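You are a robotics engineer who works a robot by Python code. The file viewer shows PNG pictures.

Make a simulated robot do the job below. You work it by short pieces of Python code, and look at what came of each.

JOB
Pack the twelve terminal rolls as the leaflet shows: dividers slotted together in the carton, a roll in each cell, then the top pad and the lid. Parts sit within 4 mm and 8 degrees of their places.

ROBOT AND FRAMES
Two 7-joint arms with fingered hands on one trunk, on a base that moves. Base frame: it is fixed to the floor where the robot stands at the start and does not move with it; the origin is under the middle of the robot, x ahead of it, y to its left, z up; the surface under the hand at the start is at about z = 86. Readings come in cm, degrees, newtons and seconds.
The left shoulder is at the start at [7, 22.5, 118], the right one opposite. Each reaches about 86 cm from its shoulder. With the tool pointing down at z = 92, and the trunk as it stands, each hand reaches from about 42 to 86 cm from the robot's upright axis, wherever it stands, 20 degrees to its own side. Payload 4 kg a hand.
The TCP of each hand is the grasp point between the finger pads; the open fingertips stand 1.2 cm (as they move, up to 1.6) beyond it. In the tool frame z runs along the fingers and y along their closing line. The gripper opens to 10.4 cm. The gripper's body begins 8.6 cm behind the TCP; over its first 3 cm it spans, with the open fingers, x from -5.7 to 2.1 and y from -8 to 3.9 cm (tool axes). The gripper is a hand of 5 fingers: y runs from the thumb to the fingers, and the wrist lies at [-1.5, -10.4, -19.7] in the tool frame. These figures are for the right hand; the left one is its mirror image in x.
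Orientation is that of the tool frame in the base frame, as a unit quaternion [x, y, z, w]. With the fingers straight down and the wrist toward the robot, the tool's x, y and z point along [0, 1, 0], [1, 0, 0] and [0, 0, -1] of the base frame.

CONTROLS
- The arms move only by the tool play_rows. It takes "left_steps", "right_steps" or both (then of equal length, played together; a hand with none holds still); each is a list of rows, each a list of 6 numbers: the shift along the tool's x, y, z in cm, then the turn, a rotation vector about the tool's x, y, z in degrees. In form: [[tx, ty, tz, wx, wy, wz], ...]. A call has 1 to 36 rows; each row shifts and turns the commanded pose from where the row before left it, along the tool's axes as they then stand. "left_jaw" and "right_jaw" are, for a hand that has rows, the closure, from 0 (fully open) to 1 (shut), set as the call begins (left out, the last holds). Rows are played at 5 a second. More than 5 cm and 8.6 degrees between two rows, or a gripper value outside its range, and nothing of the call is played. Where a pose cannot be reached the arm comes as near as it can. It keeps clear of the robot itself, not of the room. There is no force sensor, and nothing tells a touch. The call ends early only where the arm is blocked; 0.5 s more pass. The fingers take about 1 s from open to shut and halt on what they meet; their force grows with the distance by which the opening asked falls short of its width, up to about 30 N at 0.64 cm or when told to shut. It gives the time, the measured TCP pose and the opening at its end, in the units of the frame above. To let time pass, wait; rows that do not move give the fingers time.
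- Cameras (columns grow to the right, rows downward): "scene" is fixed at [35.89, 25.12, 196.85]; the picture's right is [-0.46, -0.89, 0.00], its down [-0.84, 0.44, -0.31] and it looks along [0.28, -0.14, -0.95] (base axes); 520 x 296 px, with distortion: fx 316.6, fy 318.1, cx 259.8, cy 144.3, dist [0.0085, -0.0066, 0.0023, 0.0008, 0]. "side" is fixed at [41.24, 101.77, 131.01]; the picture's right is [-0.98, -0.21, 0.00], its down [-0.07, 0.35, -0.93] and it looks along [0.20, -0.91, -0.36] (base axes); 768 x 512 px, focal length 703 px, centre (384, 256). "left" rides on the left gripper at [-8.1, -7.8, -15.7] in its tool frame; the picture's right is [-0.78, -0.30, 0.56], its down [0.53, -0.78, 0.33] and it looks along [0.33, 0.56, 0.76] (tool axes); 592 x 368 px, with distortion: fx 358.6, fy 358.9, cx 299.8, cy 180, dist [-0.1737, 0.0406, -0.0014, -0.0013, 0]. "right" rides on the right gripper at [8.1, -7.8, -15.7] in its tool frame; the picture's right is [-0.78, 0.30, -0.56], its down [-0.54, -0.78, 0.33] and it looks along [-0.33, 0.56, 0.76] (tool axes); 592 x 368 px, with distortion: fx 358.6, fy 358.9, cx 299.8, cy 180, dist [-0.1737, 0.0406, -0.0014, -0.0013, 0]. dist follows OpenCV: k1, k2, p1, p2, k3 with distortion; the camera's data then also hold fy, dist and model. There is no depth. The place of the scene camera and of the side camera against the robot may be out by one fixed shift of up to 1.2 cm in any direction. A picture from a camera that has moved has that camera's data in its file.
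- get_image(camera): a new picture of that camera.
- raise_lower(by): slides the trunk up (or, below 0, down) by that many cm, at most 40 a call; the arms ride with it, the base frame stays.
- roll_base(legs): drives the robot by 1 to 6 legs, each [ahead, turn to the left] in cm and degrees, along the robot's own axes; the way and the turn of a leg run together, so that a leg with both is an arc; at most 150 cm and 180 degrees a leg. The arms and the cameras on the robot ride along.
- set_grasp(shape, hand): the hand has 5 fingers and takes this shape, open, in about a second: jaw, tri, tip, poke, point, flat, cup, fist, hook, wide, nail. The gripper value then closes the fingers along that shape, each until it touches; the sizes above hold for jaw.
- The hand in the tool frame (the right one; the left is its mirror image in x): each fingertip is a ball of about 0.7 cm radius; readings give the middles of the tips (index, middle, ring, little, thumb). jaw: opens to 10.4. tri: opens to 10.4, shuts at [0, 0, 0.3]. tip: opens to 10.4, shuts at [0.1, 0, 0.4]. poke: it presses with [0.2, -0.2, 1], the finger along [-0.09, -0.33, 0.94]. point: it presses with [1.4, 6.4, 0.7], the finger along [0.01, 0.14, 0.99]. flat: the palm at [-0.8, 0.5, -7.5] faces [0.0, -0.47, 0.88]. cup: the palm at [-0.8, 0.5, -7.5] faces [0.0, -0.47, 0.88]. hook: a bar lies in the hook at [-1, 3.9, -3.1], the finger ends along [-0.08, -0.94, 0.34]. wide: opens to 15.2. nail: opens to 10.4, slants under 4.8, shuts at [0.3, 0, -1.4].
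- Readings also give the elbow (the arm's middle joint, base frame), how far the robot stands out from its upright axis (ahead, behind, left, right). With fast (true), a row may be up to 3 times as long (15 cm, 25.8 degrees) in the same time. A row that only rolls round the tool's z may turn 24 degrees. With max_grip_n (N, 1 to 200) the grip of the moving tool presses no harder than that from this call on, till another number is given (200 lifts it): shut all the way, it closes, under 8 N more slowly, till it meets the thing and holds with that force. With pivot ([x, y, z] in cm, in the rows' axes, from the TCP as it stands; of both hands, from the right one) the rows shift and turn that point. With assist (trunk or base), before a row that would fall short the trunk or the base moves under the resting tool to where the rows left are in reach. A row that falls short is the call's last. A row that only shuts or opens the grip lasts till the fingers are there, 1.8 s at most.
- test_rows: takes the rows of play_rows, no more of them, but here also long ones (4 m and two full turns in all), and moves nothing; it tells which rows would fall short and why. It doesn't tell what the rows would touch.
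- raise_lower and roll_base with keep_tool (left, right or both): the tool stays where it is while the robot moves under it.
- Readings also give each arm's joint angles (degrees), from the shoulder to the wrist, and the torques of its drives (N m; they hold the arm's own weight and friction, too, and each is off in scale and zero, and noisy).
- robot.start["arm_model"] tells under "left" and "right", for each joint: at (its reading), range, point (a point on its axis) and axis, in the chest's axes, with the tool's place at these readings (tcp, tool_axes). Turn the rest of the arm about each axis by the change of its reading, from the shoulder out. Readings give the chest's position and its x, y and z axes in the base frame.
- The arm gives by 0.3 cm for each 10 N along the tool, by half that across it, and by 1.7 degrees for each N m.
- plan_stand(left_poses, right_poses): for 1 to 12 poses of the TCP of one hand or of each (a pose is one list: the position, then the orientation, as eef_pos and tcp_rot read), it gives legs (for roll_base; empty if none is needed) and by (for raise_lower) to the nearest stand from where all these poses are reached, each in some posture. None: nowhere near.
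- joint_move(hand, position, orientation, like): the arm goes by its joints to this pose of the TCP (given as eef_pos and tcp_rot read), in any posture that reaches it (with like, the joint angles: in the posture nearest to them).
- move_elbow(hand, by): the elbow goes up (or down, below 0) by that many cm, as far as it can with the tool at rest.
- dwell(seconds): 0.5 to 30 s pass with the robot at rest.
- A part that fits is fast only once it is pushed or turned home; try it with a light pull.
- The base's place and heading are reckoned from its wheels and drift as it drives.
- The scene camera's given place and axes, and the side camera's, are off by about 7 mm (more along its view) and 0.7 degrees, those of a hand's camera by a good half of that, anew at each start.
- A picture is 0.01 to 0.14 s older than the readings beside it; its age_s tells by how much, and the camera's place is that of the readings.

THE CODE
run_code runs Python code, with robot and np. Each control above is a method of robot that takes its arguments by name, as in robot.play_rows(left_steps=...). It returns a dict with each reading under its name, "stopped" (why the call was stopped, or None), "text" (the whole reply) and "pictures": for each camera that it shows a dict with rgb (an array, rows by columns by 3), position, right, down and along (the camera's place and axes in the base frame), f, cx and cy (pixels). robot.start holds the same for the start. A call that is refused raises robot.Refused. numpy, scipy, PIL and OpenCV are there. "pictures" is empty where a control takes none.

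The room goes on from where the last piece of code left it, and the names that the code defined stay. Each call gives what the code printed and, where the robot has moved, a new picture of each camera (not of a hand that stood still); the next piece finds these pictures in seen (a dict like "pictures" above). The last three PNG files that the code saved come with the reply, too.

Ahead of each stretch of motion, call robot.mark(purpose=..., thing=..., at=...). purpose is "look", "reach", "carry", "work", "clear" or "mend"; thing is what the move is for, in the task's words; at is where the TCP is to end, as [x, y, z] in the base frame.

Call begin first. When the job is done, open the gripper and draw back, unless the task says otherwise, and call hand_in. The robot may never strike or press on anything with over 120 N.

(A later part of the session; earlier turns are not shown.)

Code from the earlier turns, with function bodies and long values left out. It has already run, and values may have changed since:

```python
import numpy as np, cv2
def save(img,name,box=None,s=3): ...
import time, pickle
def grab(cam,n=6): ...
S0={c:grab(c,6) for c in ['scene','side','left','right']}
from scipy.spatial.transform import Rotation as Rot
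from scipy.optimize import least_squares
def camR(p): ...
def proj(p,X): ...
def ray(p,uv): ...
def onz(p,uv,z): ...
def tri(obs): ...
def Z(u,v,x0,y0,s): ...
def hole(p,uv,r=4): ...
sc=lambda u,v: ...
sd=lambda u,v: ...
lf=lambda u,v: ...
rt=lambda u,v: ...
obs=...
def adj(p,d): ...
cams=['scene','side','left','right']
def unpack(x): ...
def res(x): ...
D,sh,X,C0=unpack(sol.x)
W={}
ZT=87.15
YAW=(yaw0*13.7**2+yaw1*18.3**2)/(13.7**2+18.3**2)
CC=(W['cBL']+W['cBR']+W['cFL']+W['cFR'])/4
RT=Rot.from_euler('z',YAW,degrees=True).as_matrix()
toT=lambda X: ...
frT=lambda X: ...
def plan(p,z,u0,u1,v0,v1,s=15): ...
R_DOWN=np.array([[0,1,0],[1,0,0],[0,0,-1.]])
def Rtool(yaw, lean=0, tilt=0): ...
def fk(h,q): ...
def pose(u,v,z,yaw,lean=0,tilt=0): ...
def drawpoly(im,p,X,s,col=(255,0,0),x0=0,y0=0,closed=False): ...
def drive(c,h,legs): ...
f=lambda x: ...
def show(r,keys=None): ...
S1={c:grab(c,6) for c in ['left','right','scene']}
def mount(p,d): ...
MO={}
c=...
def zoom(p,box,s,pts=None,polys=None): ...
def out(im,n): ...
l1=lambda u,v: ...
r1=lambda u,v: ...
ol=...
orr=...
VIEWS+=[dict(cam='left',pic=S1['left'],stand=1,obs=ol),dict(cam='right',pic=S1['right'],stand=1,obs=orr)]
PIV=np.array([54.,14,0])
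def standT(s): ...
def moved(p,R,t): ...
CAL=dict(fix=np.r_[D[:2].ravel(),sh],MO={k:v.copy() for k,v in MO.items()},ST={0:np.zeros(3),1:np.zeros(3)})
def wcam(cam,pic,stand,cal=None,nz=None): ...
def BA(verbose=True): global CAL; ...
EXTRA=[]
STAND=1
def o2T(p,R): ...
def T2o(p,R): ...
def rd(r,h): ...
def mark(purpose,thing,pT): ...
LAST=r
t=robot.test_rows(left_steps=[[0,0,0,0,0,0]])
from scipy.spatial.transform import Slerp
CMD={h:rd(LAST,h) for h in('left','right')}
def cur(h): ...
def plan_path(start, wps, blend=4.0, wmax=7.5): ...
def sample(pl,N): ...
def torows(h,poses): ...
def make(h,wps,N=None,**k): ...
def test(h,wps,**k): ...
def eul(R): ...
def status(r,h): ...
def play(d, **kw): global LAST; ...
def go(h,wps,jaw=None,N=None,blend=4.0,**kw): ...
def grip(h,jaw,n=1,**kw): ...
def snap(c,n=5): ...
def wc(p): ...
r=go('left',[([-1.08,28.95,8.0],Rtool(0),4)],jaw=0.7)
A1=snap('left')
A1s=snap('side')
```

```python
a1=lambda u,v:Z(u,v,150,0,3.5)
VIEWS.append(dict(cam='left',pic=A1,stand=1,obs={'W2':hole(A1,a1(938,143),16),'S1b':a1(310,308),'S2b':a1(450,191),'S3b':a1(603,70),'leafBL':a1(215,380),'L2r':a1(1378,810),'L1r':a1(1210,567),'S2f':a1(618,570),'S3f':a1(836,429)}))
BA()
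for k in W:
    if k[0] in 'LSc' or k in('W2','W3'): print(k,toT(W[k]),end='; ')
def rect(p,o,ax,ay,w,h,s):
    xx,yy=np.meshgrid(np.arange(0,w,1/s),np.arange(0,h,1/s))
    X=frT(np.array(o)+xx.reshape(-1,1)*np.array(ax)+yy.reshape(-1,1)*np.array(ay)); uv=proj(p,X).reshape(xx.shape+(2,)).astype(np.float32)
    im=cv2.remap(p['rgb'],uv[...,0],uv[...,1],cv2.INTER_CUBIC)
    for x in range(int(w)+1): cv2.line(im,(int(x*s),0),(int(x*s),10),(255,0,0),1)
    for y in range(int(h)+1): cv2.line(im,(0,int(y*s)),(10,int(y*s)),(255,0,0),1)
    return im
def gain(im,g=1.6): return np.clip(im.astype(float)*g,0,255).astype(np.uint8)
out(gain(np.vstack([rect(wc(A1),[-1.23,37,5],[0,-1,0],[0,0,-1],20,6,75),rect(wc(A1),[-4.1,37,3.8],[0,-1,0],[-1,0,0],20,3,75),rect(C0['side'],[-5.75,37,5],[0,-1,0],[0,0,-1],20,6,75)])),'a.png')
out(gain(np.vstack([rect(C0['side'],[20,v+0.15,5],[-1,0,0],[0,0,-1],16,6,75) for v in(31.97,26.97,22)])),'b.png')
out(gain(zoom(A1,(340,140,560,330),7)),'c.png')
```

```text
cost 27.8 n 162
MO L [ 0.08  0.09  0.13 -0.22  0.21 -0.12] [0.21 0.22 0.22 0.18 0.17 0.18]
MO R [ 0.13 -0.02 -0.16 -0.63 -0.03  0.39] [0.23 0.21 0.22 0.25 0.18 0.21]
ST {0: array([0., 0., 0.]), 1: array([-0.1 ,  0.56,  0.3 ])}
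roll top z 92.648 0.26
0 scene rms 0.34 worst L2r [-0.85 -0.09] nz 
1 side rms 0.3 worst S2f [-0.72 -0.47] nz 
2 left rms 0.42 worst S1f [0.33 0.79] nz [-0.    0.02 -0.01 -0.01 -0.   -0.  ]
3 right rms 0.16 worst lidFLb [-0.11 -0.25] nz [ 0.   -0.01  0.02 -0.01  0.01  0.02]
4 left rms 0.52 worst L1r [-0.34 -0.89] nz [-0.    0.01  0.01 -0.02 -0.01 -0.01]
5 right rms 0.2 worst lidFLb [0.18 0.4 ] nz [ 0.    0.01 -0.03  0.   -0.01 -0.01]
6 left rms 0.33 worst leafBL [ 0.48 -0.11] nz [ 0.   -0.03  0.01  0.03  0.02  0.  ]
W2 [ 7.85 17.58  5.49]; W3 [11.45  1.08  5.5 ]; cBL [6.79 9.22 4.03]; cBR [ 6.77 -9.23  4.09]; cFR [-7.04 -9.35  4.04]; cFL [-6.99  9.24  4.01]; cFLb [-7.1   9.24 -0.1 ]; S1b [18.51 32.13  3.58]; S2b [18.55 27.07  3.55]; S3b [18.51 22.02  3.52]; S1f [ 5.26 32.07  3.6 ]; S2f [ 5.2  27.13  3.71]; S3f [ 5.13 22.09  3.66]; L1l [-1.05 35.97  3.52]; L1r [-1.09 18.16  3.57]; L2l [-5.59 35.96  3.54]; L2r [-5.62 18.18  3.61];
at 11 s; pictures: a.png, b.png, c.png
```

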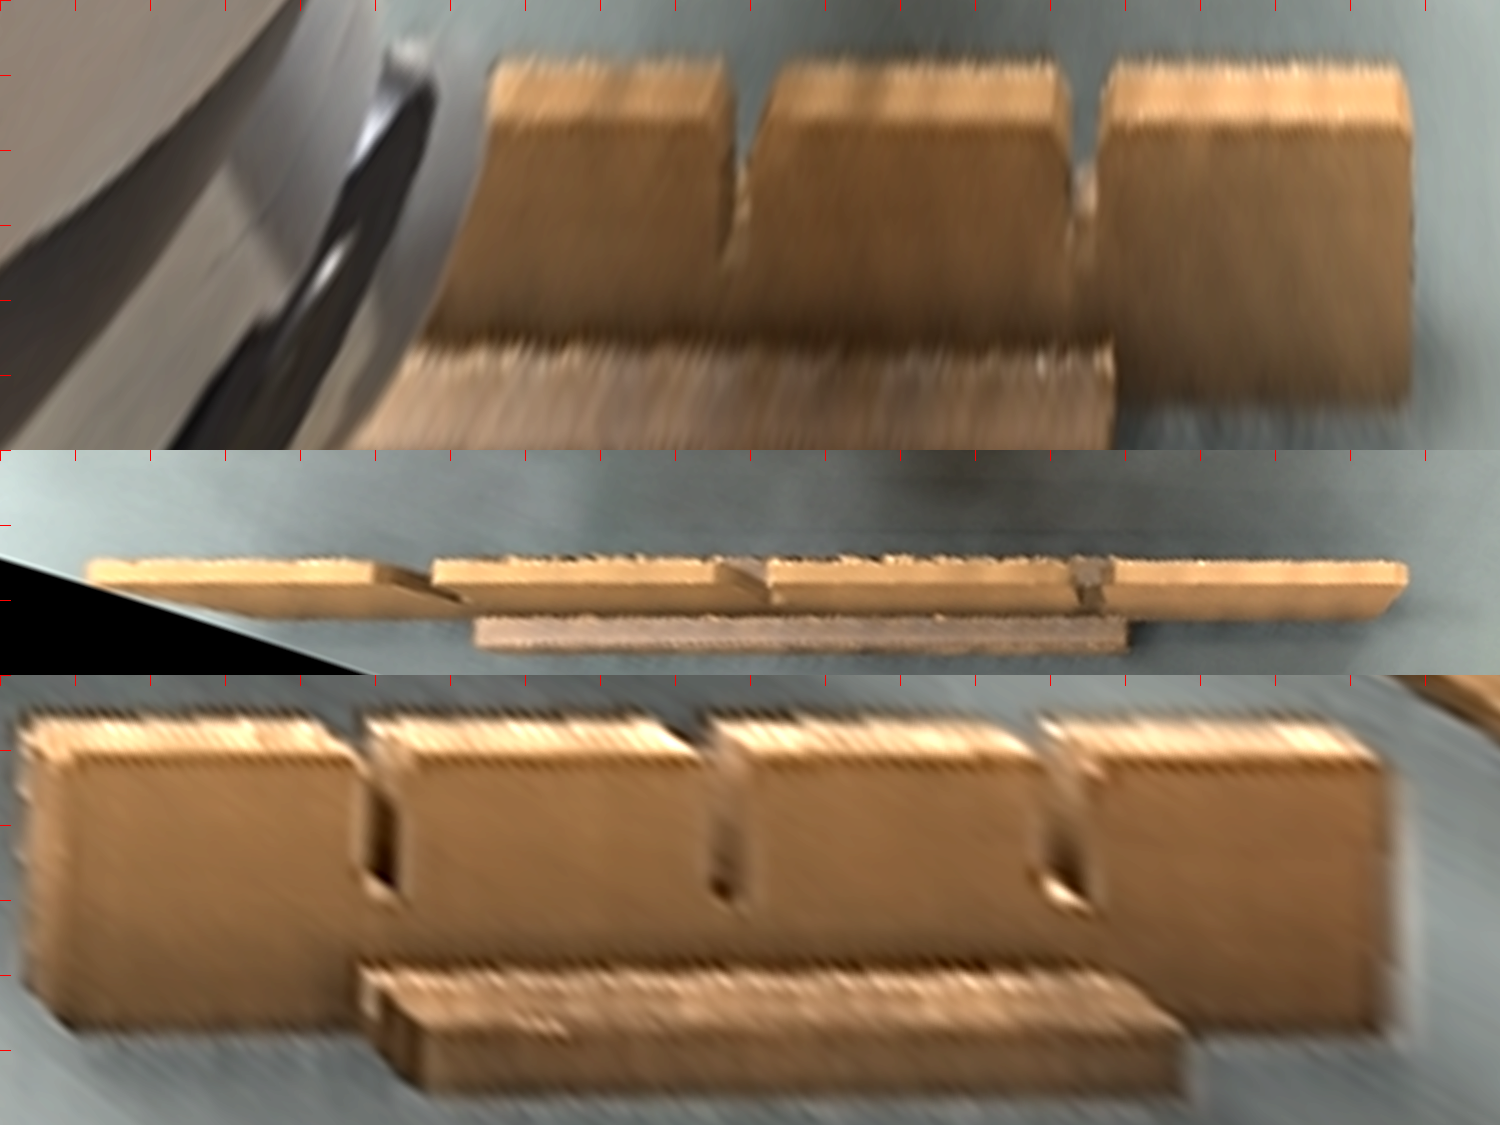

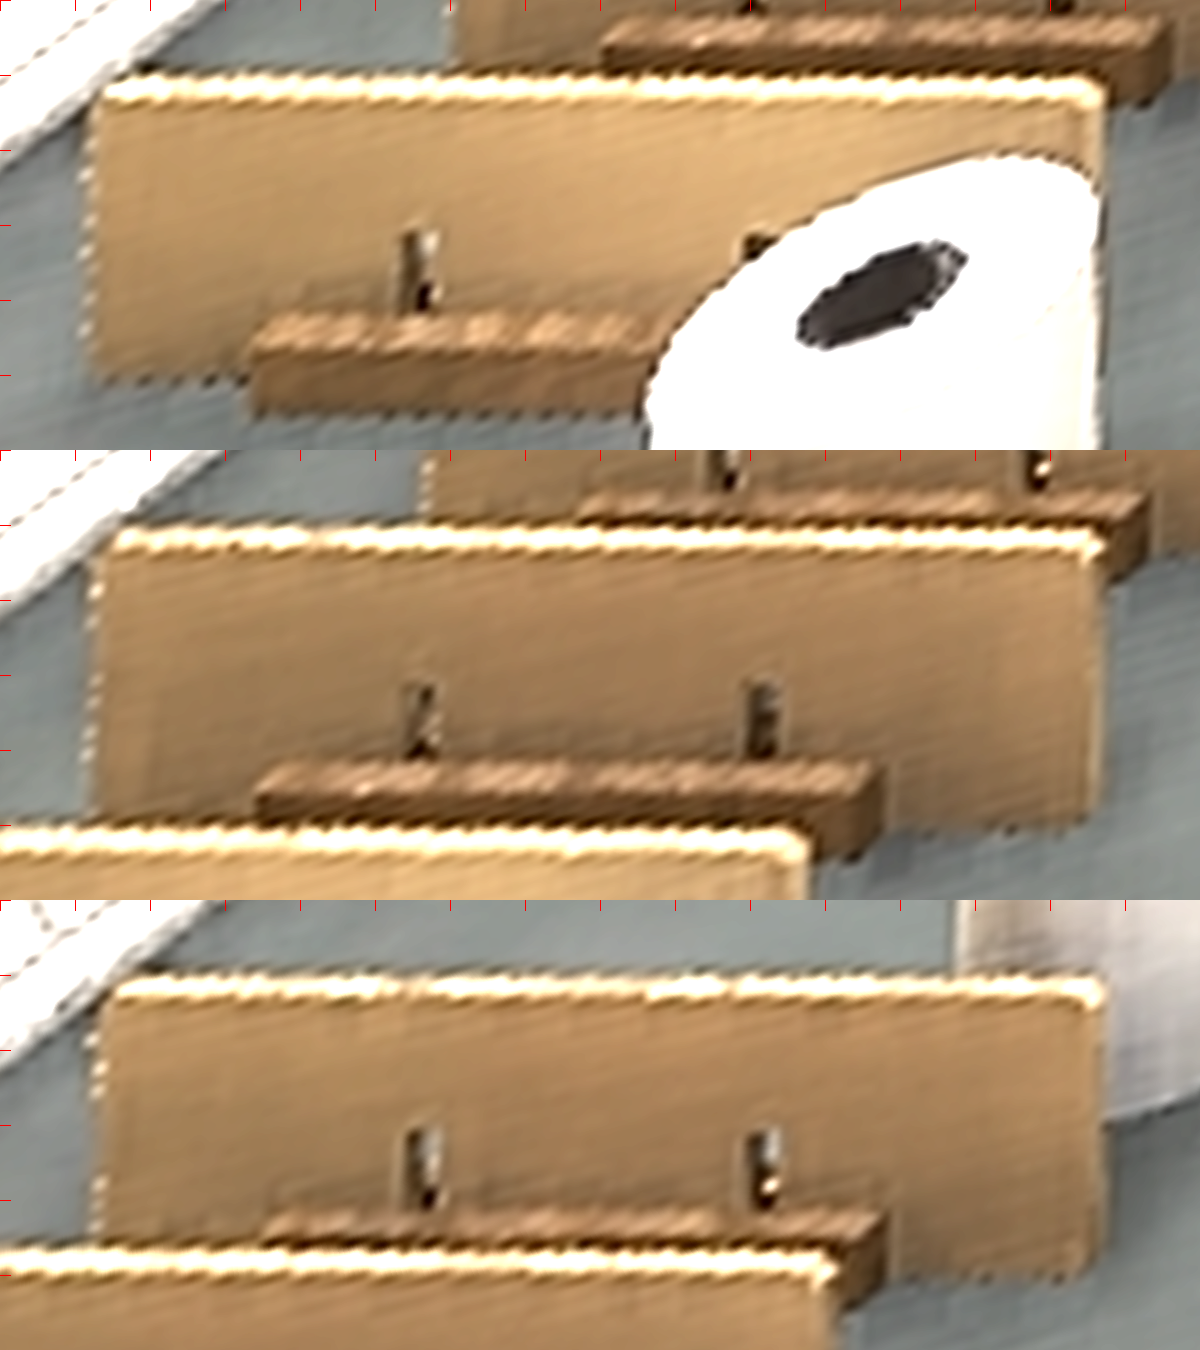

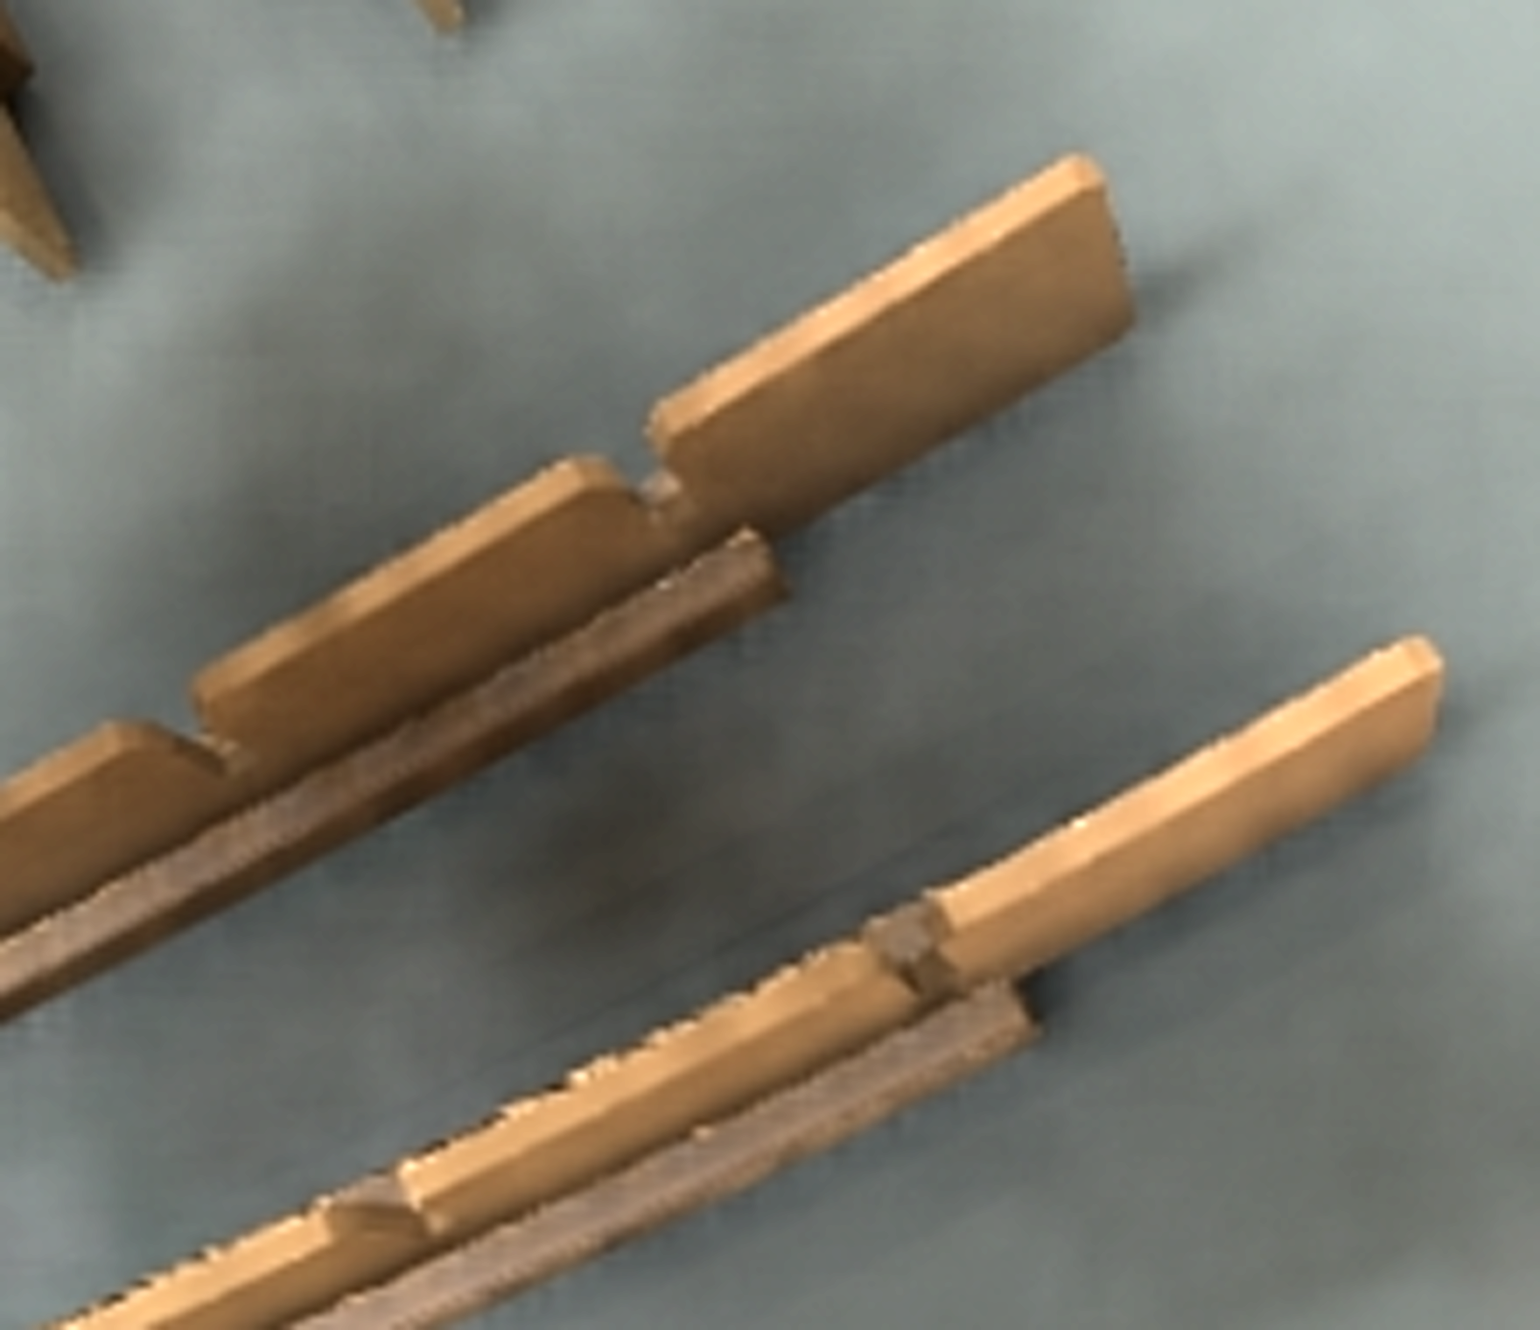

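```python
from scipy.ndimage import map_coordinates, gaussian_filter
DIM=dict(Ll=17.85,Ls=13.35,H=3.72,t=0.3,pitch=4.55,sw=0.38,ch=0.14,cu=13.85,cv=18.45,cH=4.2,cw=0.25,cf=0.25,rR=2.0,rH=5.7,rh=0.72,lu=14.55,lv=19.15,lH=4.5,pu=12.7,pv=17.55,pt=0.25)
def extrude(prof,t,axis):
    # profile (s,z), ccw; thickness along the other horizontal axis
    n=len(prof); F=[]
    def P(s,z,w): return [w,s,z] if axis=='v' else [s,w,z]
    A=np.array([P(s,z,-t/2) for s,z in prof]);B=np.array([P(s,z,t/2) for s,z in prof])
    F=[A,B]+[np.array([A[i],A[(i+1)%n],B[(i+1)%n],B[i]]) for i in range(n)]
    E=[[A[i],A[(i+1)%n]] for i in range(n)]+[[B[i],B[(i+1)%n]] for i in range(n)]+[[A[i],B[i]] for i in range(n)]
    return F,np.array(E)
def divprof(L,H,slots,d):
    c=d['ch'];w=d['sw']/2; pr=[(-L/2,c),(-L/2+c,0),(L/2-c,0),(L/2,c),(L/2,H-c),(L/2-c,H)]
    for s in slots[::-1]: pr+=[(s+w+c,H),(s+w,H-c),(s+w,H/2),(s-w,H/2),(s-w,H-c),(s-w-c,H)]
    return pr+[(-L/2+c,H),(-L/2,H-c)]
def ring(a,b,z): return np.array([[-a,-b,z],[a,-b,z],[a,b,z],[-a,b,z]])
def loop(r): return [[r[i],r[(i+1)%len(r)]] for i in range(len(r))]
def band(r,s): return [np.array([r[i],r[(i+1)%len(r)],s[(i+1)%len(r)],s[i]]) for i in range(len(r))]
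def geom(kind,d):
    if kind=='L': return extrude(divprof(d['Ll'],d['H'],[-d['pitch'],0,d['pitch']],d),d['t'],'v')
    if kind=='S': return extrude([(s,d['H']-z) for s,z in divprof(d['Ls'],d['H'],[-d['pitch']/2,d['pitch']/2],d)],d['t'],'u')
    if kind=='C':
        a,b,w=d['cu']/2,d['cv']/2,d['cw']; o0,o1,i1,i0=ring(a,b,0),ring(a,b,d['cH']),ring(a-w,b-w,d['cH']),ring(a-w,b-w,d['cf'])
        E=loop(o1)+loop(i1)+loop(i0)+[[o0[i],o1[i]] for i in range(4)]+[[i0[i],i1[i]] for i in range(4)]
        for i in range(4):
            p,q=o0[i],o0[(i+1)%4]; E+=[[p,p+(q-p)*0.15],[q+(p-q)*0.15,q]]
        return band(o0,o1)+band(o1,i1)+band(i1,i0)+[i0],np.array(E)
    if kind in('lid','pad'):
        a,b,h=(d['lu']/2,d['lv']/2,d['lH']) if kind=='lid' else (d['pu']/2,d['pv']/2,d['pt'])
        o0,o1=ring(a,b,0),ring(a,b,h); E=loop(o1)+loop(o0)+([[o0[i],o1[i]] for i in range(4)] if kind=='lid' else [])
        return band(o0,o1)+[o1],np.array(E)
    if kind=='R':
        an=np.arange(48)*2*np.pi/48; c=np.c_[np.cos(an),np.sin(an),np.zeros(48)]; k=1/np.cos(np.pi/48)
        o0=c*d['rR']*k; o1=o0+[0,0,d['rH']]; h1=c*d['rh']*k+[0,0,d['rH']]
        return band(o0[::2]*0.995,o1[::2]*[0.995,0.995,1])+[o1[::2]],np.array(loop(o1)+loop(h1)+loop(o0))
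def poseM(x): return Rot.from_rotvec(np.radians(x[3:6])).as_matrix(),np.array(x[:3])
def camT(p):
    q=dict(p); q['position']=toT(p['position'])
    for k in('right','down','along'): q[k]=RT.T@p[k]
    return q
from matplotlib.path import Path as MPath
def occluded(c,X,faces,eps=0.04):
    occ=np.zeros(len(X),bool); Dv=X-c; Ln=np.linalg.norm(Dv,axis=1)
    for f in faces:
        n=np.cross(f-f.mean(0),np.roll(f,-1,0)-f.mean(0)).sum(0); nn=np.linalg.norm(n)
        if nn<1e-9: continue
        n/=nn; den=Dv@n; tt=((f[0]-c)@n)/np.where(abs(den)<1e-9,1e-9,den)
        m=(tt>0)&((1-tt)*Ln>eps)&~occ
        if not m.any(): continue
        Q=c+Dv[m]*tt[m,None]; ax=[i for i in range(3) if i!=np.argmax(abs(n))]
        occ[np.where(m)[0][MPath(f[:,ax]).contains_points(Q[:,ax])]]=True
    return occ
def sil(x,d,c):
    R,t=poseM(x); cl=R.T@(c-t); D_=np.hypot(cl[0],cl[1]); a0=np.arctan2(cl[1],cl[0]); da=np.arccos(min(d['rR']/D_,1))
    return np.array([[[d['rR']*np.cos(a),d['rR']*np.sin(a),z] for z in(0,d['rH'])] for a in(a0-da,a0+da)])
def edgesW(kind,x,d,c,cache=None):
    E=(cache[kind] if cache is not None and kind in cache else geom(kind,d)[1])
    if cache is not None: cache[kind]=E
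    if kind=='R': E=np.concatenate([E,sil(x,d,c)])
    R,t=poseM(x); return E@R.T+t
def facesW(objs,d):
    F=[]
    for kind,x in objs.values():
        R,t=poseM(x); F+=[f@R.T+t for f in geom(kind,d)[0]]
    return F
def handmask(p):
    m=np.zeros(p['rgb'].shape[:2],np.uint8)
    for poly in p.get('mask',[]): cv2.fillPoly(m,[np.array(poly,np.int32)],1)
    return m>0
def samples(p,objs,names,d,step=3.0):
    F=facesW(objs,d); outl=[]; Hh,Ww=p['rgb'].shape[:2]; hm=handmask(p)
    for nm in names:
        kind,x=objs[nm]; E=edgesW(kind,x,d,p['position'])
        ok=((E-p['position'])@p['along']>3).all(1)
        n_=((E-p['position'])@p['along']); ok&=(np.linalg.norm(E-p['position'],axis=2)<2.2*n_).all(1)|(np.linalg.norm(E[:,0]-E[:,1],axis=1)>3)&ok
        ln=np.linalg.norm(proj(p,E[:,0])-proj(p,E[:,1]),axis=1); ei=[];fr=[]
        for e in np.where(ok)[0]:
            if kind!='R' and ln[e]<3.5: continue
            n=int(np.clip(ln[e]/step,1,120)); f=(np.arange(n)+0.5)/n; ei+=[e]*n; fr+=list(f)
        if not ei: continue
        ei=np.array(ei);fr=np.array(fr); X=E[ei,0]+(E[ei,1]-E[ei,0])*fr[:,None]; uv=proj(p,X)
        tv=proj(p,X+(E[ei,1]-E[ei,0])*0.01)-uv; tv/=np.linalg.norm(tv,axis=1,keepdims=True)+1e-12
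        m=(uv[:,0]>4)&(uv[:,0]<Ww-5)&(uv[:,1]>4)&(uv[:,1]<Hh-5)&(np.linalg.norm(X-p['position'],axis=1)<1.6*((X-p['position'])@p['along']))
        m[m]&=~hm[uv[m,1].round().astype(int),uv[m,0].round().astype(int)]
        m[m]&=~occluded(p['position'],X[m],F)
        outl.append(dict(nm=nm,ei=ei[m],fr=fr[m],uv=uv[m],n=np.c_[-tv[m,1],tv[m,0]]))
    return outl
def measure(p,S,rng=2.5,thr=5.0,minsep=2.2):
    img=p.get('f32'); 
    if img is None: img=p['f32']=(np.mean(p['ims'],0) if 'ims' in p else p['rgb'].astype(np.float32))
    o=np.arange(-rng-1,rng+1.01,0.25); res=[]
    if not S: return res
    allu=np.concatenate([s['uv'] for s in S]); alln=np.concatenate([s['n'] for s in S])
    for s in S:
        if len(s['uv'])==0: continue
        t=np.c_[s['n'][:,1],-s['n'][:,0]]; pr=0
        for a in(-1,0,1):
            Q=s['uv'][:,None]+s['n'][:,None]*o[None,:,None]+a*t[:,None]
            pr=pr+np.stack([map_coordinates(img[...,c],[Q[...,1],Q[...,0]],order=1,mode='nearest') for c in range(3)],-1)/3
        g=np.linalg.norm(pr[:,6:]-pr[:,:-6],axis=2)/1.5; oo=o[3:-3]
        pk=np.zeros_like(g,bool); pk[:,1:-1]=(g[:,1:-1]>=g[:,:-2])&(g[:,1:-1]>g[:,2:])
        sc_=np.where(pk&(g>thr),np.sqrt(g)*np.exp(-0.5*(oo/(0.7*rng))**2),0); j=sc_.argmax(1); ok=sc_.max(1)>0; j=np.clip(j,1,len(oo)-2); ar=np.arange(len(j))
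        a,b,c=g[ar,j-1],g[ar,j],g[ar,j+1]; off=oo[j]+0.25*np.clip(0.5*(a-c)/(a-2*b+c-1e-9),-1,1)
        dd=allu[None]-s['uv'][:,None]; dn=abs((dd*s['n'][:,None]).sum(2)); dt=abs((dd*t[:,None]).sum(2))
        ok&=~((dt<2.2)&(dn>0.3)&(dn<minsep)&(abs(s['n']@alln.T)>0.9)).any(1)
        res.append(dict(nm=s['nm'],ei=s['ei'][ok],fr=s['fr'][ok],n=s['n'][ok],m=(s['uv']+s['n']*off[:,None])[ok],g=b[ok]))
    return res
def eres(p,M,objs,d,cache=None):
    r=[]
    for s in M:
        kind,x=objs[s['nm']]; E=edgesW(kind,x,d,p['position'],cache); X=E[s['ei'],0]+(E[s['ei'],1]-E[s['ei'],0])*s['fr'][:,None]
        if len(X): r.append(((proj(p,X)-s['m'])*s['n']).sum(1)*np.minimum(1,s['g']/15)**0.5)
    return np.concatenate(r) if r else np.zeros(0)
def overlay(p,objs,box,s,names=None,d=None,M=None,g=1.3):
    x0,y0,x1,y1=box; im=gain(zoom(p,box,s),g)
    for sm in samples(p,objs,names or list(objs),d or DIM,1.5):
        for uv in (sm['uv']-[x0,y0]+0.5)*s-0.5: cv2.circle(im,tuple(np.round(uv*16).astype(int)),14,(255,0,0),-1,cv2.LINE_AA,4)
    for sm in (M or []):
        for uv in (sm['m']-[x0,y0]+0.5)*s-0.5: cv2.circle(im,tuple(np.round(uv*16).astype(int)),14,(0,255,255),-1,cv2.LINE_AA,4)
    return im
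def reframe(x):
    # move the table frame onto pose x (u,v,z,yaw)
    global CC,YAW,RT,ZT
    old={k:(frT(v[1][:3]),RT@poseM(v[1])[0]) for k,v in OBJ.items()}
    CC=frT(x[:3]); ZT=CC[2]; YAW+=x[3]; RT=Rot.from_euler('z',YAW,degrees=True).as_matrix()
    for k,(p,R) in old.items(): OBJ[k]=(OBJ[k][0],np.r_[toT(p),np.degrees(Rot.from_matrix(RT.T@R).as_rotvec())])
OBJ={}; reframe([-0.12,-0.03,-0.2,0])
def ob(kind,u,v,z=0,yaw=0): return (kind,np.array([u,v,z,0,0,yaw],float))
OBJ['C']=ob('C',0,0)
for k in('L1','L2'):
    c=toT((W[k+'l']+W[k+'r'])/2); OBJ[k]=ob('L',c[0],c[1])
for k in('S1','S2','S3'):
    c=toT((W[k+'b']+W[k+'f'])/2); OBJ[k]=ob('S',c[0],c[1])
for k in W:
    if k[0] in 'WYP': c=toT(W[k]); OBJ[k]=ob('R',c[0],c[1])
c=toT((W['lidFL']+W['lidBR'])/2); OBJ['lid']=ob('lid',c[0],c[1],1.3)
c=toT((W['padFL']+W['padBR'])/2); OBJ['pad']=ob('pad',c[0],c[1])
PALM_L=[[0,368],[0,235],[100,150],[150,105],[195,100],[215,118],[213,160],[205,195],[250,225],[280,270],[290,310],[262,338],[230,332],[160,298],[125,368]]
PALM_R=[[599-x,y] for x,y in PALM_L]
A1['mask']=[PALM_L,[[205,112],[275,128],[305,165],[318,205],[280,232],[200,190]],[[270,270],[325,260],[335,290],[315,315],[280,325]]]
out(overlay(camT(wc(A1)),OBJ,(200,0,592,368),4),'a.png')
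```

```text
Traceback (most recent call last):
  File "code14", line 41, in <module>
    from matplotlib.path import Path as MPath
ModuleNotFoundError: No module named 'matplotlib'
at 11 s; pictures: none, as the robot has not moved
```

```python
def inpoly(poly,Q):
    a=poly[None];b=np.roll(poly,-1,0)[None];q=Q[:,None]
    c=((a[...,1]>q[...,1])!=(b[...,1]>q[...,1]))&(q[...,0]<(b[...,0]-a[...,0])*(q[...,1]-a[...,1])/(b[...,1]-a[...,1]+1e-15)+a[...,0])
    return c.sum(1)%2==1
def occluded(c,X,faces,eps=0.04):
    occ=np.zeros(len(X),bool); Dv=X-c; Ln=np.linalg.norm(Dv,axis=1)
    if len(X)==0: return occ
    for f,n,ax in faces:
        den=Dv@n; tt=((f[0]-c)@n)/np.where(abs(den)<1e-9,1e-9,den)
        m=(tt>0)&((1-tt)*Ln>eps)&~occ
        if not m.any(): continue
        Q=c+Dv[m]*tt[m,None]; occ[np.where(m)[0][inpoly(f[:,ax],Q[:,ax])]]=True
    return occ
def sil(x,d,c):
    R,t=poseM(x); cl=R.T@(c-t); D_=np.hypot(cl[0],cl[1]); a0=np.arctan2(cl[1],cl[0]); da=np.arccos(min(d['rR']/D_,1))
    return np.array([[[d['rR']*np.cos(a),d['rR']*np.sin(a),z] for z in(0,d['rH'])] for a in(a0-da,a0+da)])
_GC={}
def geomc(kind,d):
    key=(kind,tuple(d.values()))
    if key not in _GC:
        if len(_GC)>3000: _GC.clear()
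        _GC[key]=geom(kind,d)
    return _GC[key]
def edgesW(kind,x,d,c):
    E=geomc(kind,d)[1]
    if kind=='R': E=np.concatenate([E,sil(x,d,c)])
    R,t=poseM(x); return E@R.T+t
def facesW(objs,d):
    F=[]
    for kind,x in objs.values():
        R,t=poseM(x)
        for f in geomc(kind,d)[0]:
            f=f@R.T+t; g=f-f.mean(0); n=np.cross(g,np.roll(g,-1,0)).sum(0); nn=np.linalg.norm(n)
            if nn>1e-9: F.append((f,n/nn,[i for i in range(3) if i!=np.argmax(abs(n))]))
    return F
def handmask(p):
    m=np.zeros(p['rgb'].shape[:2],np.uint8)
    for poly in p.get('mask',[]): cv2.fillPoly(m,[np.array(poly,np.int32)],1)
    return m>0
def samples(p,objs,names,d,step=3.0):
    F=facesW(objs,d); outl=[]; Hh,Ww=p['rgb'].shape[:2]; hm=handmask(p)
    for nm in names:
        kind,x=objs[nm]; E=edgesW(kind,x,d,p['position'])
        ok=((E-p['position'])@p['along']>1).all(1)
        ln=np.linalg.norm(proj(p,E[:,0])-proj(p,E[:,1]),axis=1); ei=[];fr=[]
        for e in np.where(ok)[0]:
            if kind!='R' and ln[e]<3.5: continue
            n=int(np.clip(ln[e]/step,1,120)); f=(np.arange(n)+0.5)/n; ei+=[e]*n; fr+=list(f)
        if not ei: continue
        ei=np.array(ei);fr=np.array(fr); X=E[ei,0]+(E[ei,1]-E[ei,0])*fr[:,None]; uv=proj(p,X)
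        tv=proj(p,X+(E[ei,1]-E[ei,0])*0.01)-uv; tv/=np.linalg.norm(tv,axis=1,keepdims=True)+1e-12
        m=(uv[:,0]>4)&(uv[:,0]<Ww-5)&(uv[:,1]>4)&(uv[:,1]<Hh-5)&(np.linalg.norm(X-p['position'],axis=1)<1.6*((X-p['position'])@p['along']))
        m[m]&=~hm[uv[m,1].round().astype(int),uv[m,0].round().astype(int)]
        m[m]&=~occluded(p['position'],X[m],F)
        if m.any(): outl.append(dict(nm=nm,ei=ei[m],fr=fr[m],uv=uv[m],n=np.c_[-tv[m,1],tv[m,0]]))
    return outl
def measure(p,S,rng=2.5,thr=5.0,minsep=2.2):
    img=(np.mean(p['ims'],0) if 'ims' in p else p['rgb'].astype(np.float32))
    o=np.arange(-rng-1,rng+1.01,0.25); res=[]
    if not S: return res
    allu=np.concatenate([s['uv'] for s in S]); alln=np.concatenate([s['n'] for s in S])
    for s in S:
        t=np.c_[s['n'][:,1],-s['n'][:,0]]; pr=0
        for a in(-1,0,1):
            Q=s['uv'][:,None]+s['n'][:,None]*o[None,:,None]+a*t[:,None]
            pr=pr+np.stack([map_coordinates(img[...,c],[Q[...,1],Q[...,0]],order=1,mode='nearest') for c in range(3)],-1)/3
        g=np.linalg.norm(pr[:,6:]-pr[:,:-6],axis=2)/1.5; oo=o[3:-3]
        pk=np.zeros_like(g,bool); pk[:,1:-1]=(g[:,1:-1]>=g[:,:-2])&(g[:,1:-1]>g[:,2:])
        sc_=np.where(pk&(g>thr),np.sqrt(g)*np.exp(-0.5*(oo/(0.7*rng))**2),0); j=sc_.argmax(1); ok=sc_.max(1)>0; j=np.clip(j,1,len(oo)-2); ar=np.arange(len(j))
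        a,b,c=g[ar,j-1],g[ar,j],g[ar,j+1]; off=oo[j]+0.25*np.clip(0.5*(a-c)/(a-2*b+c-1e-9),-1,1)
        dd=allu[None]-s['uv'][:,None]; dn=abs((dd*s['n'][:,None]).sum(2)); dt=abs((dd*t[:,None]).sum(2))
        ok&=~((dt<2.2)&(dn>0.45)&(dn<minsep)&(abs(s['n']@alln.T)>0.9)).any(1)
        if ok.any(): res.append(dict(nm=s['nm'],ei=s['ei'][ok],fr=s['fr'][ok],n=s['n'][ok],m=(s['uv']+s['n']*off[:,None])[ok],g=b[ok]))
    return res
def eres(p,M,objs,d):
    r=[]
    for s in M:
        kind,x=objs[s['nm']]; E=edgesW(kind,x,d,p['position']); X=E[s['ei'],0]+(E[s['ei'],1]-E[s['ei'],0])*s['fr'][:,None]
        r.append(((proj(p,X)-s['m'])*s['n']).sum(1)*np.minimum(1,s['g']/15)**0.5)
    return np.concatenate(r) if r else np.zeros(0)
def overlay(p,objs,box,s,names=None,d=None,M=None,g=1.3):
    x0,y0,x1,y1=box; im=gain(zoom(p,box,s),g)
    for sm in samples(p,objs,names or list(objs),d or DIM,2.0):
        for uv in (sm['uv']-[x0,y0]+0.5)*s-0.5: cv2.circle(im,tuple(np.round(uv*16).astype(int)),12,(255,0,0),-1,cv2.LINE_AA,4)
    for sm in (M or []):
        for uv in (sm['m']-[x0,y0]+0.5)*s-0.5: cv2.circle(im,tuple(np.round(uv*16).astype(int)),12,(0,255,255),-1,cv2.LINE_AA,4)
    return im
def reframe(x):
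    global CC,YAW,RT,ZT
    old={k:(frT(v[1][:3]),RT@poseM(v[1])[0]) for k,v in OBJ.items()}
    CC=frT(x[:3]); ZT=CC[2]; YAW+=x[3]; RT=Rot.from_euler('z',YAW,degrees=True).as_matrix()
    for k,(p,R) in old.items(): OBJ[k]=(OBJ[k][0],np.r_[toT(p),np.degrees(Rot.from_matrix(RT.T@R).as_rotvec())])
OBJ={}; reframe([-0.12,-0.03,-0.2,0])
def ob(kind,u,v,z=0,yaw=0): return (kind,np.array([u,v,z,0,0,yaw],float))
OBJ['C']=ob('C',0,0)
for k in('L1','L2'):
    c=toT((W[k+'l']+W[k+'r'])/2); OBJ[k]=ob('L',c[0],c[1])
for k in('S1','S2','S3'):
    c=toT((W[k+'b']+W[k+'f'])/2); OBJ[k]=ob('S',c[0],c[1])
for k in W:
    if k[0] in 'WYP': c=toT(W[k]); OBJ[k]=ob('R',c[0],c[1])
c=toT((W['lidFL']+W['lidBR'])/2); OBJ['lid']=ob('lid',c[0],c[1],1.3)
c=toT((W['padFL']+W['padBR'])/2); OBJ['pad']=ob('pad',c[0],c[1])
PALM_L=[[0,368],[0,235],[100,150],[150,105],[195,100],[215,118],[213,160],[205,195],[250,225],[280,270],[290,310],[262,338],[230,332],[160,298],[125,368]]
PALM_R=[[599-x,y] for x,y in PALM_L]
A1['mask']=[PALM_L,[[205,112],[275,128],[305,165],[318,205],[280,232],[200,190]],[[270,270],[325,260],[335,290],[315,315],[280,325]]]
out(overlay(camT(wc(A1)),OBJ,(200,0,592,368),4),'a.png')
```

```text
at 11 s; pictures: a.png
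```

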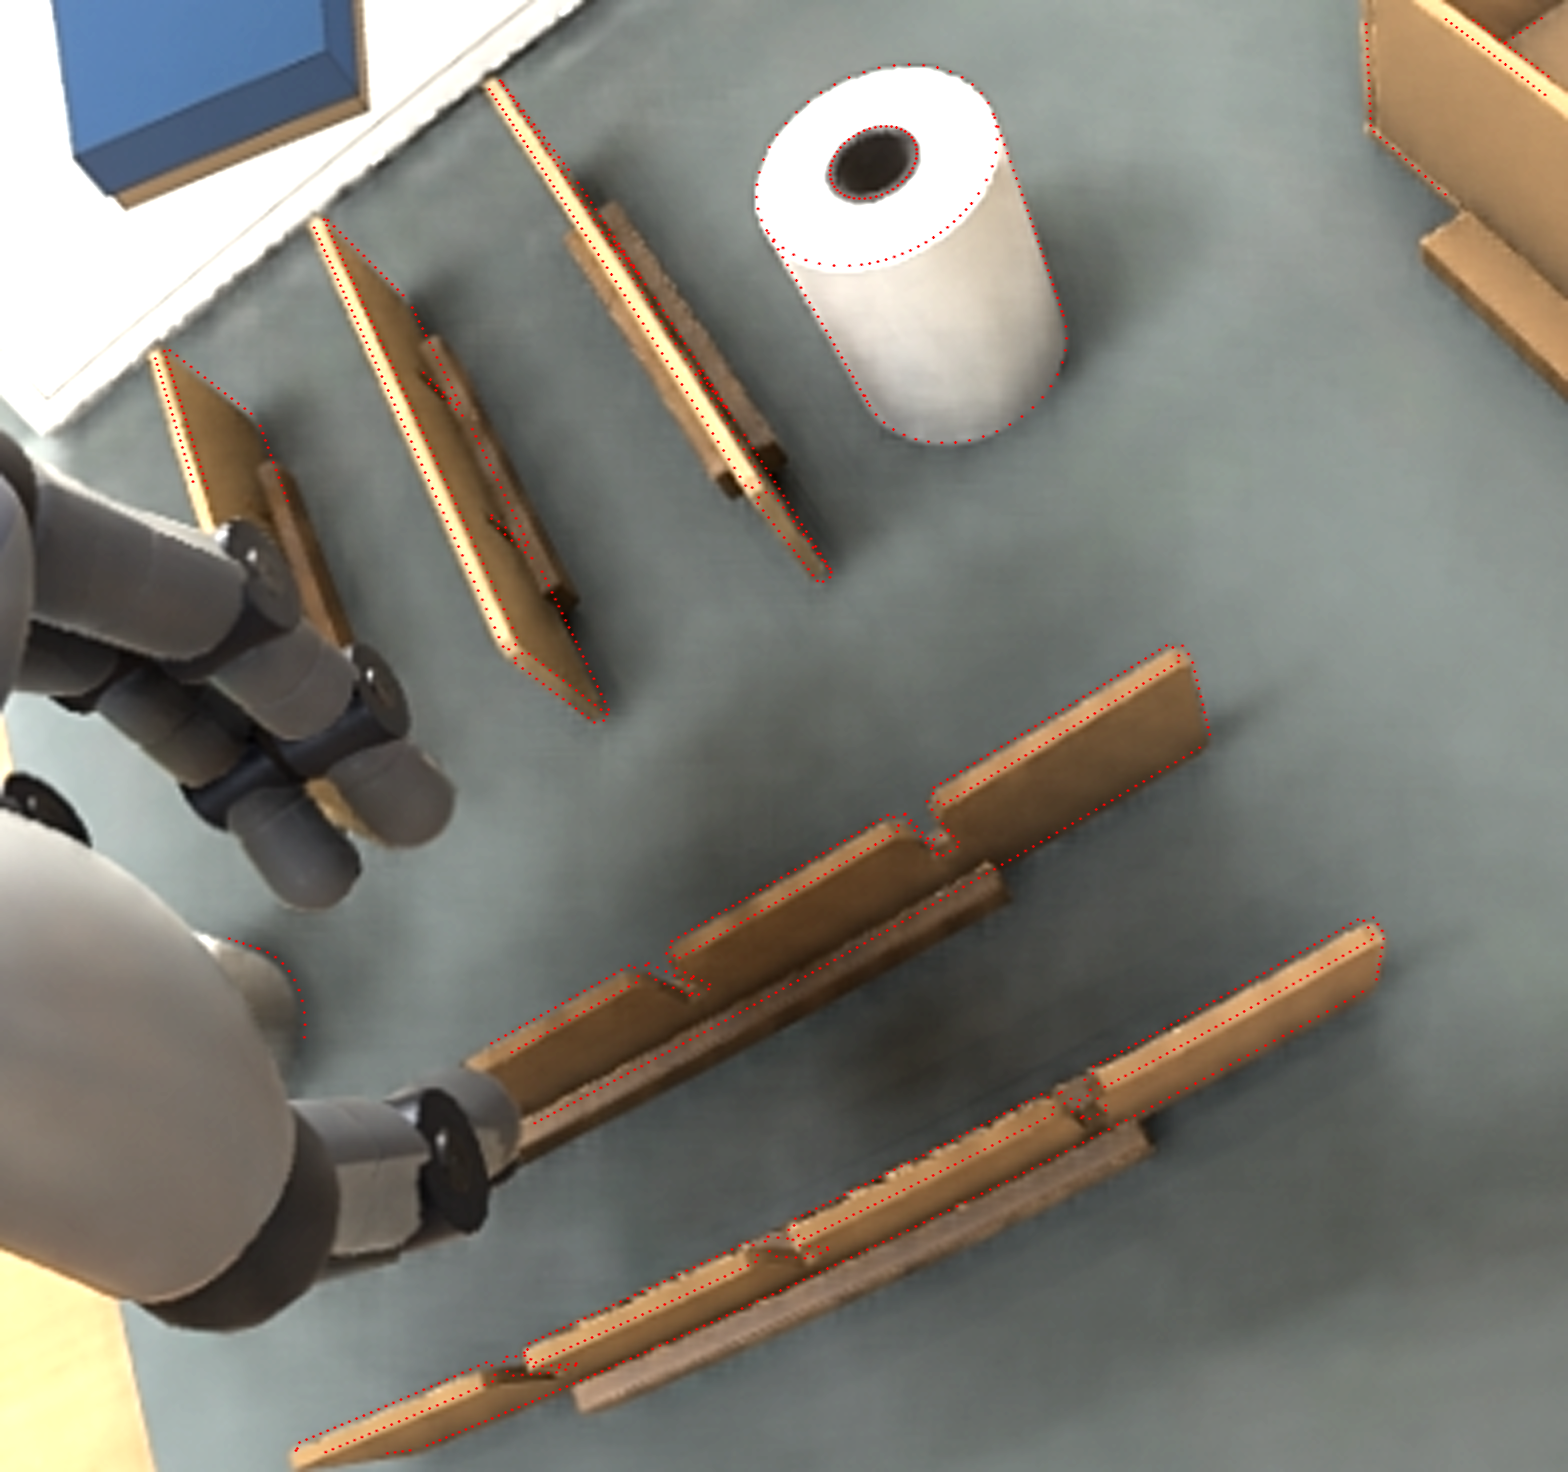

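```python
_geom0=geom
def geom(kind,d):
    if kind in('BL','BS'):
        a,b=(0.7,4.55) if kind=='BL' else (4.3,0.7); o0,o1=ring(a,b,0),ring(a,b,0.95); return band(o0,o1)+[o1],np.array(loop(o1))
    return _geom0(kind,d)
for k in('L1','L2','S1','S2','S3'): OBJ['b'+k]=('B'+k[0],OBJ[k][1].copy())
def GN(par,prior,blocks,iters=4,c=1.5,cov=False):
    # par: {name:array}; prior: {name:(mean,sigma)} sigma 0 = fixed; blocks: [(fun(par)->res,[names])]
    idx={};n=0
    for k in par:
        if k in prior:
            fr=np.where(np.broadcast_to(prior[k][1],par[k].shape)>0)[0]; idx[k]=(fr,n+np.arange(len(fr))); n+=len(fr)
    for it in range(iters):
        H=np.zeros((n,n));g=np.zeros(n)
        for fun,deps in blocks:
            r=fun(par)
            if len(r)==0: continue
            J=[];I=[]
            for k in deps:
                if k not in idx: continue
                for j,ii in zip(*idx[k]):
                    v=par[k][j]; par[k][j]=v+1e-3; J.append((fun(par)-r)/1e-3); par[k][j]=v; I.append(ii)
            if not I: continue
            J=np.array(J).T; w=1/(1+(r/c)**2); H[np.ix_(I,I)]+=J.T@(J*w[:,None])*WT; g[I]+=J.T@(w*r)*WT
        for k,(fr,ii) in idx.items():
            s=np.broadcast_to(prior[k][1],par[k].shape)[fr]; H[ii,ii]+=1/s**2; g[ii]+=(par[k]-prior[k][0])[fr]/s**2
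        dx=-np.linalg.solve(H,g)
        for k,(fr,ii) in idx.items(): par[k][fr]+=dx[ii]
    sg=np.sqrt(np.diag(np.linalg.inv(H))); S={}
    for k,(fr,ii) in idx.items(): S[k]=np.zeros(len(par[k])); S[k][fr]=sg[ii]
    return S
WT=0.15; SIG=0.3
KD={'L':['Ll','H','t','pitch','sw'],'S':['Ls','H','t','pitch','sw'],'C':['cu','cv','cH','cw','cf'],'R':['rR','rH','rh'],'lid':['lu','lv','lH'],'pad':['pu','pv','pt']}
DS=dict(Ll=.2,Ls=.2,H=.1,t=.03,pitch=.1,sw=.05,cu=.2,cv=.2,cH=.2,cw=.05,cf=.1,rR=.02,rH=.02,rh=.1,lu=.3,lv=.3,lH=.3,pu=.3,pv=.3,pt=.1)
DIM0=dict(DIM)
EV=[]   # edge views: dict(pic,cam,stand,names,objs: {object name in this view: key in OBJ})
def addview(pic,cam,stand,skip=()):
    EV.append(dict(pic=pic,cam=cam,stand=stand,all=[k for k in PRESENT],names=[k for k in PRESENT if k[0]!='b' and k not in skip],nz=np.zeros(6)))
PRESENT=list(OBJ)
S0['left']['mask']=S1['left']['mask']=[PALM_L,[[200,110],[275,130],[296,155],[280,180],[240,195],[195,200]],[[270,280],[345,315],[360,360],[320,368],[270,335]]]
S0['right']['mask']=S1['right']['mask']=[PALM_R,[[599-x,y] for x,y in [[200,110],[275,130],[298,155],[280,180],[240,195],[195,200]]],[[599-x,y] for x,y in [[270,280],[345,315],[362,360],[320,368],[270,335]]]]
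S0['side']['mask']=[[[405,150],[450,130],[455,190],[435,218],[412,218]],[[530,170],[565,170],[568,219],[545,219]],[[210,100],[310,280],[280,300],[200,200]]]
S0['scene']['mask']=[[[312,98],[350,98],[400,130],[380,160],[330,168],[325,150],[335,130],[312,120]],[[162,218],[198,218],[205,260],[162,260]]]
for c in cams: addview(S0[c],c,0)
for c in('left','right'): addview(S1[c],c,1)
addview(A1,'left',1)
def FULL(rounds=3,rng=2.0,fixed=(),verbose=True,tipblocks=True):
    global CAL
    par={'fix':CAL['fix'].copy(),'left':CAL['MO']['left'].copy(),'right':CAL['MO']['right'].copy(),'tz':np.zeros(1)}
    pri={'fix':(0,np.array([.5]*3+[.45]*3+[.5]*3+[.45]*3+[.6]*3)),'left':(0,np.full(6,.27)),'right':(0,np.full(6,.27)),'tz':(0,np.array([1.]))}
    for s in CAL['ST']:
        par['st%d'%s]=CAL['ST'][s].copy()
        if s: pri['st%d'%s]=(0,np.full(3,3.))
    used=set(k for v in EV for k in v['names'])
    for k,(kind,x) in OBJ.items():
        par['o'+k]=x.copy()
        if k in used and k not in fixed:
            sg={'L':[1,1,0,0,1.5,2],'S':[1,1,0,1.5,0,2],'C':[1,1,0,0,0,2],'R':[1,1,0,0,0,0],'lid':[1,1,.3,0,0,2],'pad':[1,1,0,0,0,2]}[kind]
            m=x.copy(); m[3:5]=0; pri['o'+k]=(m,np.array(sg,float))
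    for k in DS: par['d'+k]=np.array([DIM[k]],float); pri['d'+k]=(DIM0[k],np.array([DS[k]]))
    for i,v in enumerate(EV):
        par['n%d'%i]=v['nz'].copy()
        if v['cam'] in('left','right'): pri['n%d'%i]=(0,np.array([.04]*3+[.06]*3))
    def cal(P): return dict(fix=P['fix'],MO={'left':P['left'],'right':P['right']},ST={s:P['st%d'%s] for s in CAL['ST']})
    def cam(P,i):
        v=EV[i]; q=camT(wcam(v['cam'],v['pic'],v['stand'],cal(P),P['n%d'%i])); q['position']=q['position']-[0,0,P['tz'][0]]; return q
    dims=lambda P:{k:(float(P['d'+k][0]) if k in DS else DIM[k]) for k in DIM}
    for rd_ in range(rounds):
        blocks=[]; stat=[]
        for i,v in enumerate(EV):
            p=cam(par,i); objs={k:(OBJ[k][0],par['o'+k]) for k in v['all']}
            M=measure(p,samples(p,objs,v['names'],dims(par)),rng=rng); v['M']=M
            wv=1 if v['cam'] in('left','right') else 0.7
            for s in M:
                def fun(P,i=i,s=s,wv=wv): return eres(cam(P,i),[s],{s['nm']:(OBJ[s['nm']][0],P['o'+s['nm']])},dims(P))/SIG*wv
                deps=(['fix'] if v['cam'] in('scene','side') else [v['cam'],'st%d'%v['stand'],'n%d'%i])+['tz','o'+s['nm']]+['d'+k for k in KD[OBJ[s['nm']][0]]]
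                blocks.append((fun,deps))
        blocks+=XB
        S=GN(par,pri,blocks,iters=2)
    CAL=cal(par); DIM.update(dims(par))
    for k in OBJ: OBJ[k]=(OBJ[k][0],par['o'+k]+[0,0,par['tz'][0],0,0,0])
    for i,v in enumerate(EV):
        v['nz']=par['n%d'%i]
        if verbose:
            e=eres(cam(par,i),v['M'],{k:(OBJ[k][0],par['o'+k]) for k in OBJ},DIM); print(i,v['cam'],len(e),'med',np.median(abs(e)).round(2),v['nz'])
    c=OBJ['C'][1]; reframe([c[0],c[1],c[2],c[5]])
    print('L',CAL['MO']['left'],S['left'],'\nR',CAL['MO']['right'],S['right'],'\nST',CAL['ST'],'ZT',ZT.round(3),S['tz']); print({k:round(v,3) for k,v in DIM.items()})
XB=[]
t0=time.time(); FULL(); print(time.time()-t0)
for k in OBJ:
    if k[0]!='b': print(k,OBJ[k][1])
def vcam(i): v=EV[i]; return camT(wcam(v['cam'],v['pic'],v['stand'],None,v['nz']))
out(overlay(vcam(6),OBJ,(200,0,592,368),4),'a.png')
out(overlay(vcam(2),OBJ,(400,0,592,220),6),'b.png')
out(overlay(vcam(3),OBJ,(0,80,340,330),4),'c.png')
```

```text
0 scene 1368 med 0.17 [0. 0. 0. 0. 0. 0.]
1 side 1711 med 0.16 [0. 0. 0. 0. 0. 0.]
2 left 636 med 0.1 [-0.02  0.02 -0.03  0.01 -0.01 -0.01]
3 right 1322 med 0.11 [ 0.    0.    0.04 -0.02  0.02  0.03]
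4 left 798 med 0.09 [-0.01  0.01  0.   -0.03 -0.01 -0.02]
5 right 1235 med 0.15 [ 0.    0.   -0.04 -0.   -0.03 -0.01]
6 left 839 med 0.11 [ 0.03 -0.03  0.03  0.01  0.04  0.02]
L [-0.01  0.18  0.17 -0.29  0.4  -0.2 ] [0.16 0.16 0.17 0.1  0.09 0.12] 
R [ 0.22  0.11 -0.12 -0.51 -0.14  0.42] [0.16 0.16 0.17 0.1  0.09 0.12] 
ST {0: array([0., 0., 0.]), 1: array([-0.06,  0.53,  0.3 ])} ZT 86.89 [0.2]
{'Ll': 17.887, 'Ls': 13.28, 'H': 3.763, 't': 0.302, 'pitch': 4.582, 'sw': 0.382, 'ch': 0.14, 'cu': 13.989, 'cv': 18.553, 'cH': 4.287, 'cw': 0.272, 'cf': 0.227, 'rR': 2.005, 'rH': 5.655, 'rh': 0.747, 'lu': 14.598, 'lv': 19.104, 'lH': 4.514, 'pu': 12.851, 'pv': 17.51, 'pt': 0.23}
22.132656812667847
C [ 0.  0.  0.  0.  0. -0.]
L1 [-1.   27.13  0.    0.    0.33 -0.07]
L2 [-5.53 27.14  0.    0.    0.28 -0.06]
S1 [12.08 32.18  0.    0.33 -0.   -0.08]
S2 [12.08 27.15  0.    0.23 -0.   -0.06]
S3 [12.06 22.11  0.    0.18 -0.   -0.01]
W1 [ 3.68 37.62  0.    0.    0.   -0.06]
W2 [ 7.98 17.6   0.    0.    0.   -0.06]
W3 [11.61  1.04  0.    0.    0.   -0.06]
W4 [ 31.66 -10.5    0.     0.     0.    -0.06]
Y1 [ 41.26 -10.54   0.     0.     0.    -0.06]
P1 [22.69 -8.16  0.    0.    0.   -0.06]
P2 [ 16.69 -13.84   0.     0.     0.    -0.06]
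P3 [  0.62 -14.78   0.     0.     0.    -0.06]
Y2 [  6.3  -22.84   0.     0.     0.    -0.06]
P4 [ -9.6  -25.24   0.     0.     0.    -0.06]
Y3 [ -8.61 -34.66   0.     0.     0.    -0.06]
Y4 [  3.45 -39.28   0.     0.     0.    -0.06]
lid [ 21.08 -27.09   1.2    0.     0.     0.02]
pad [ 37.37 -25.44   0.     0.     0.    -0.78]
at 11 s; pictures: a.png, b.png, c.png
```

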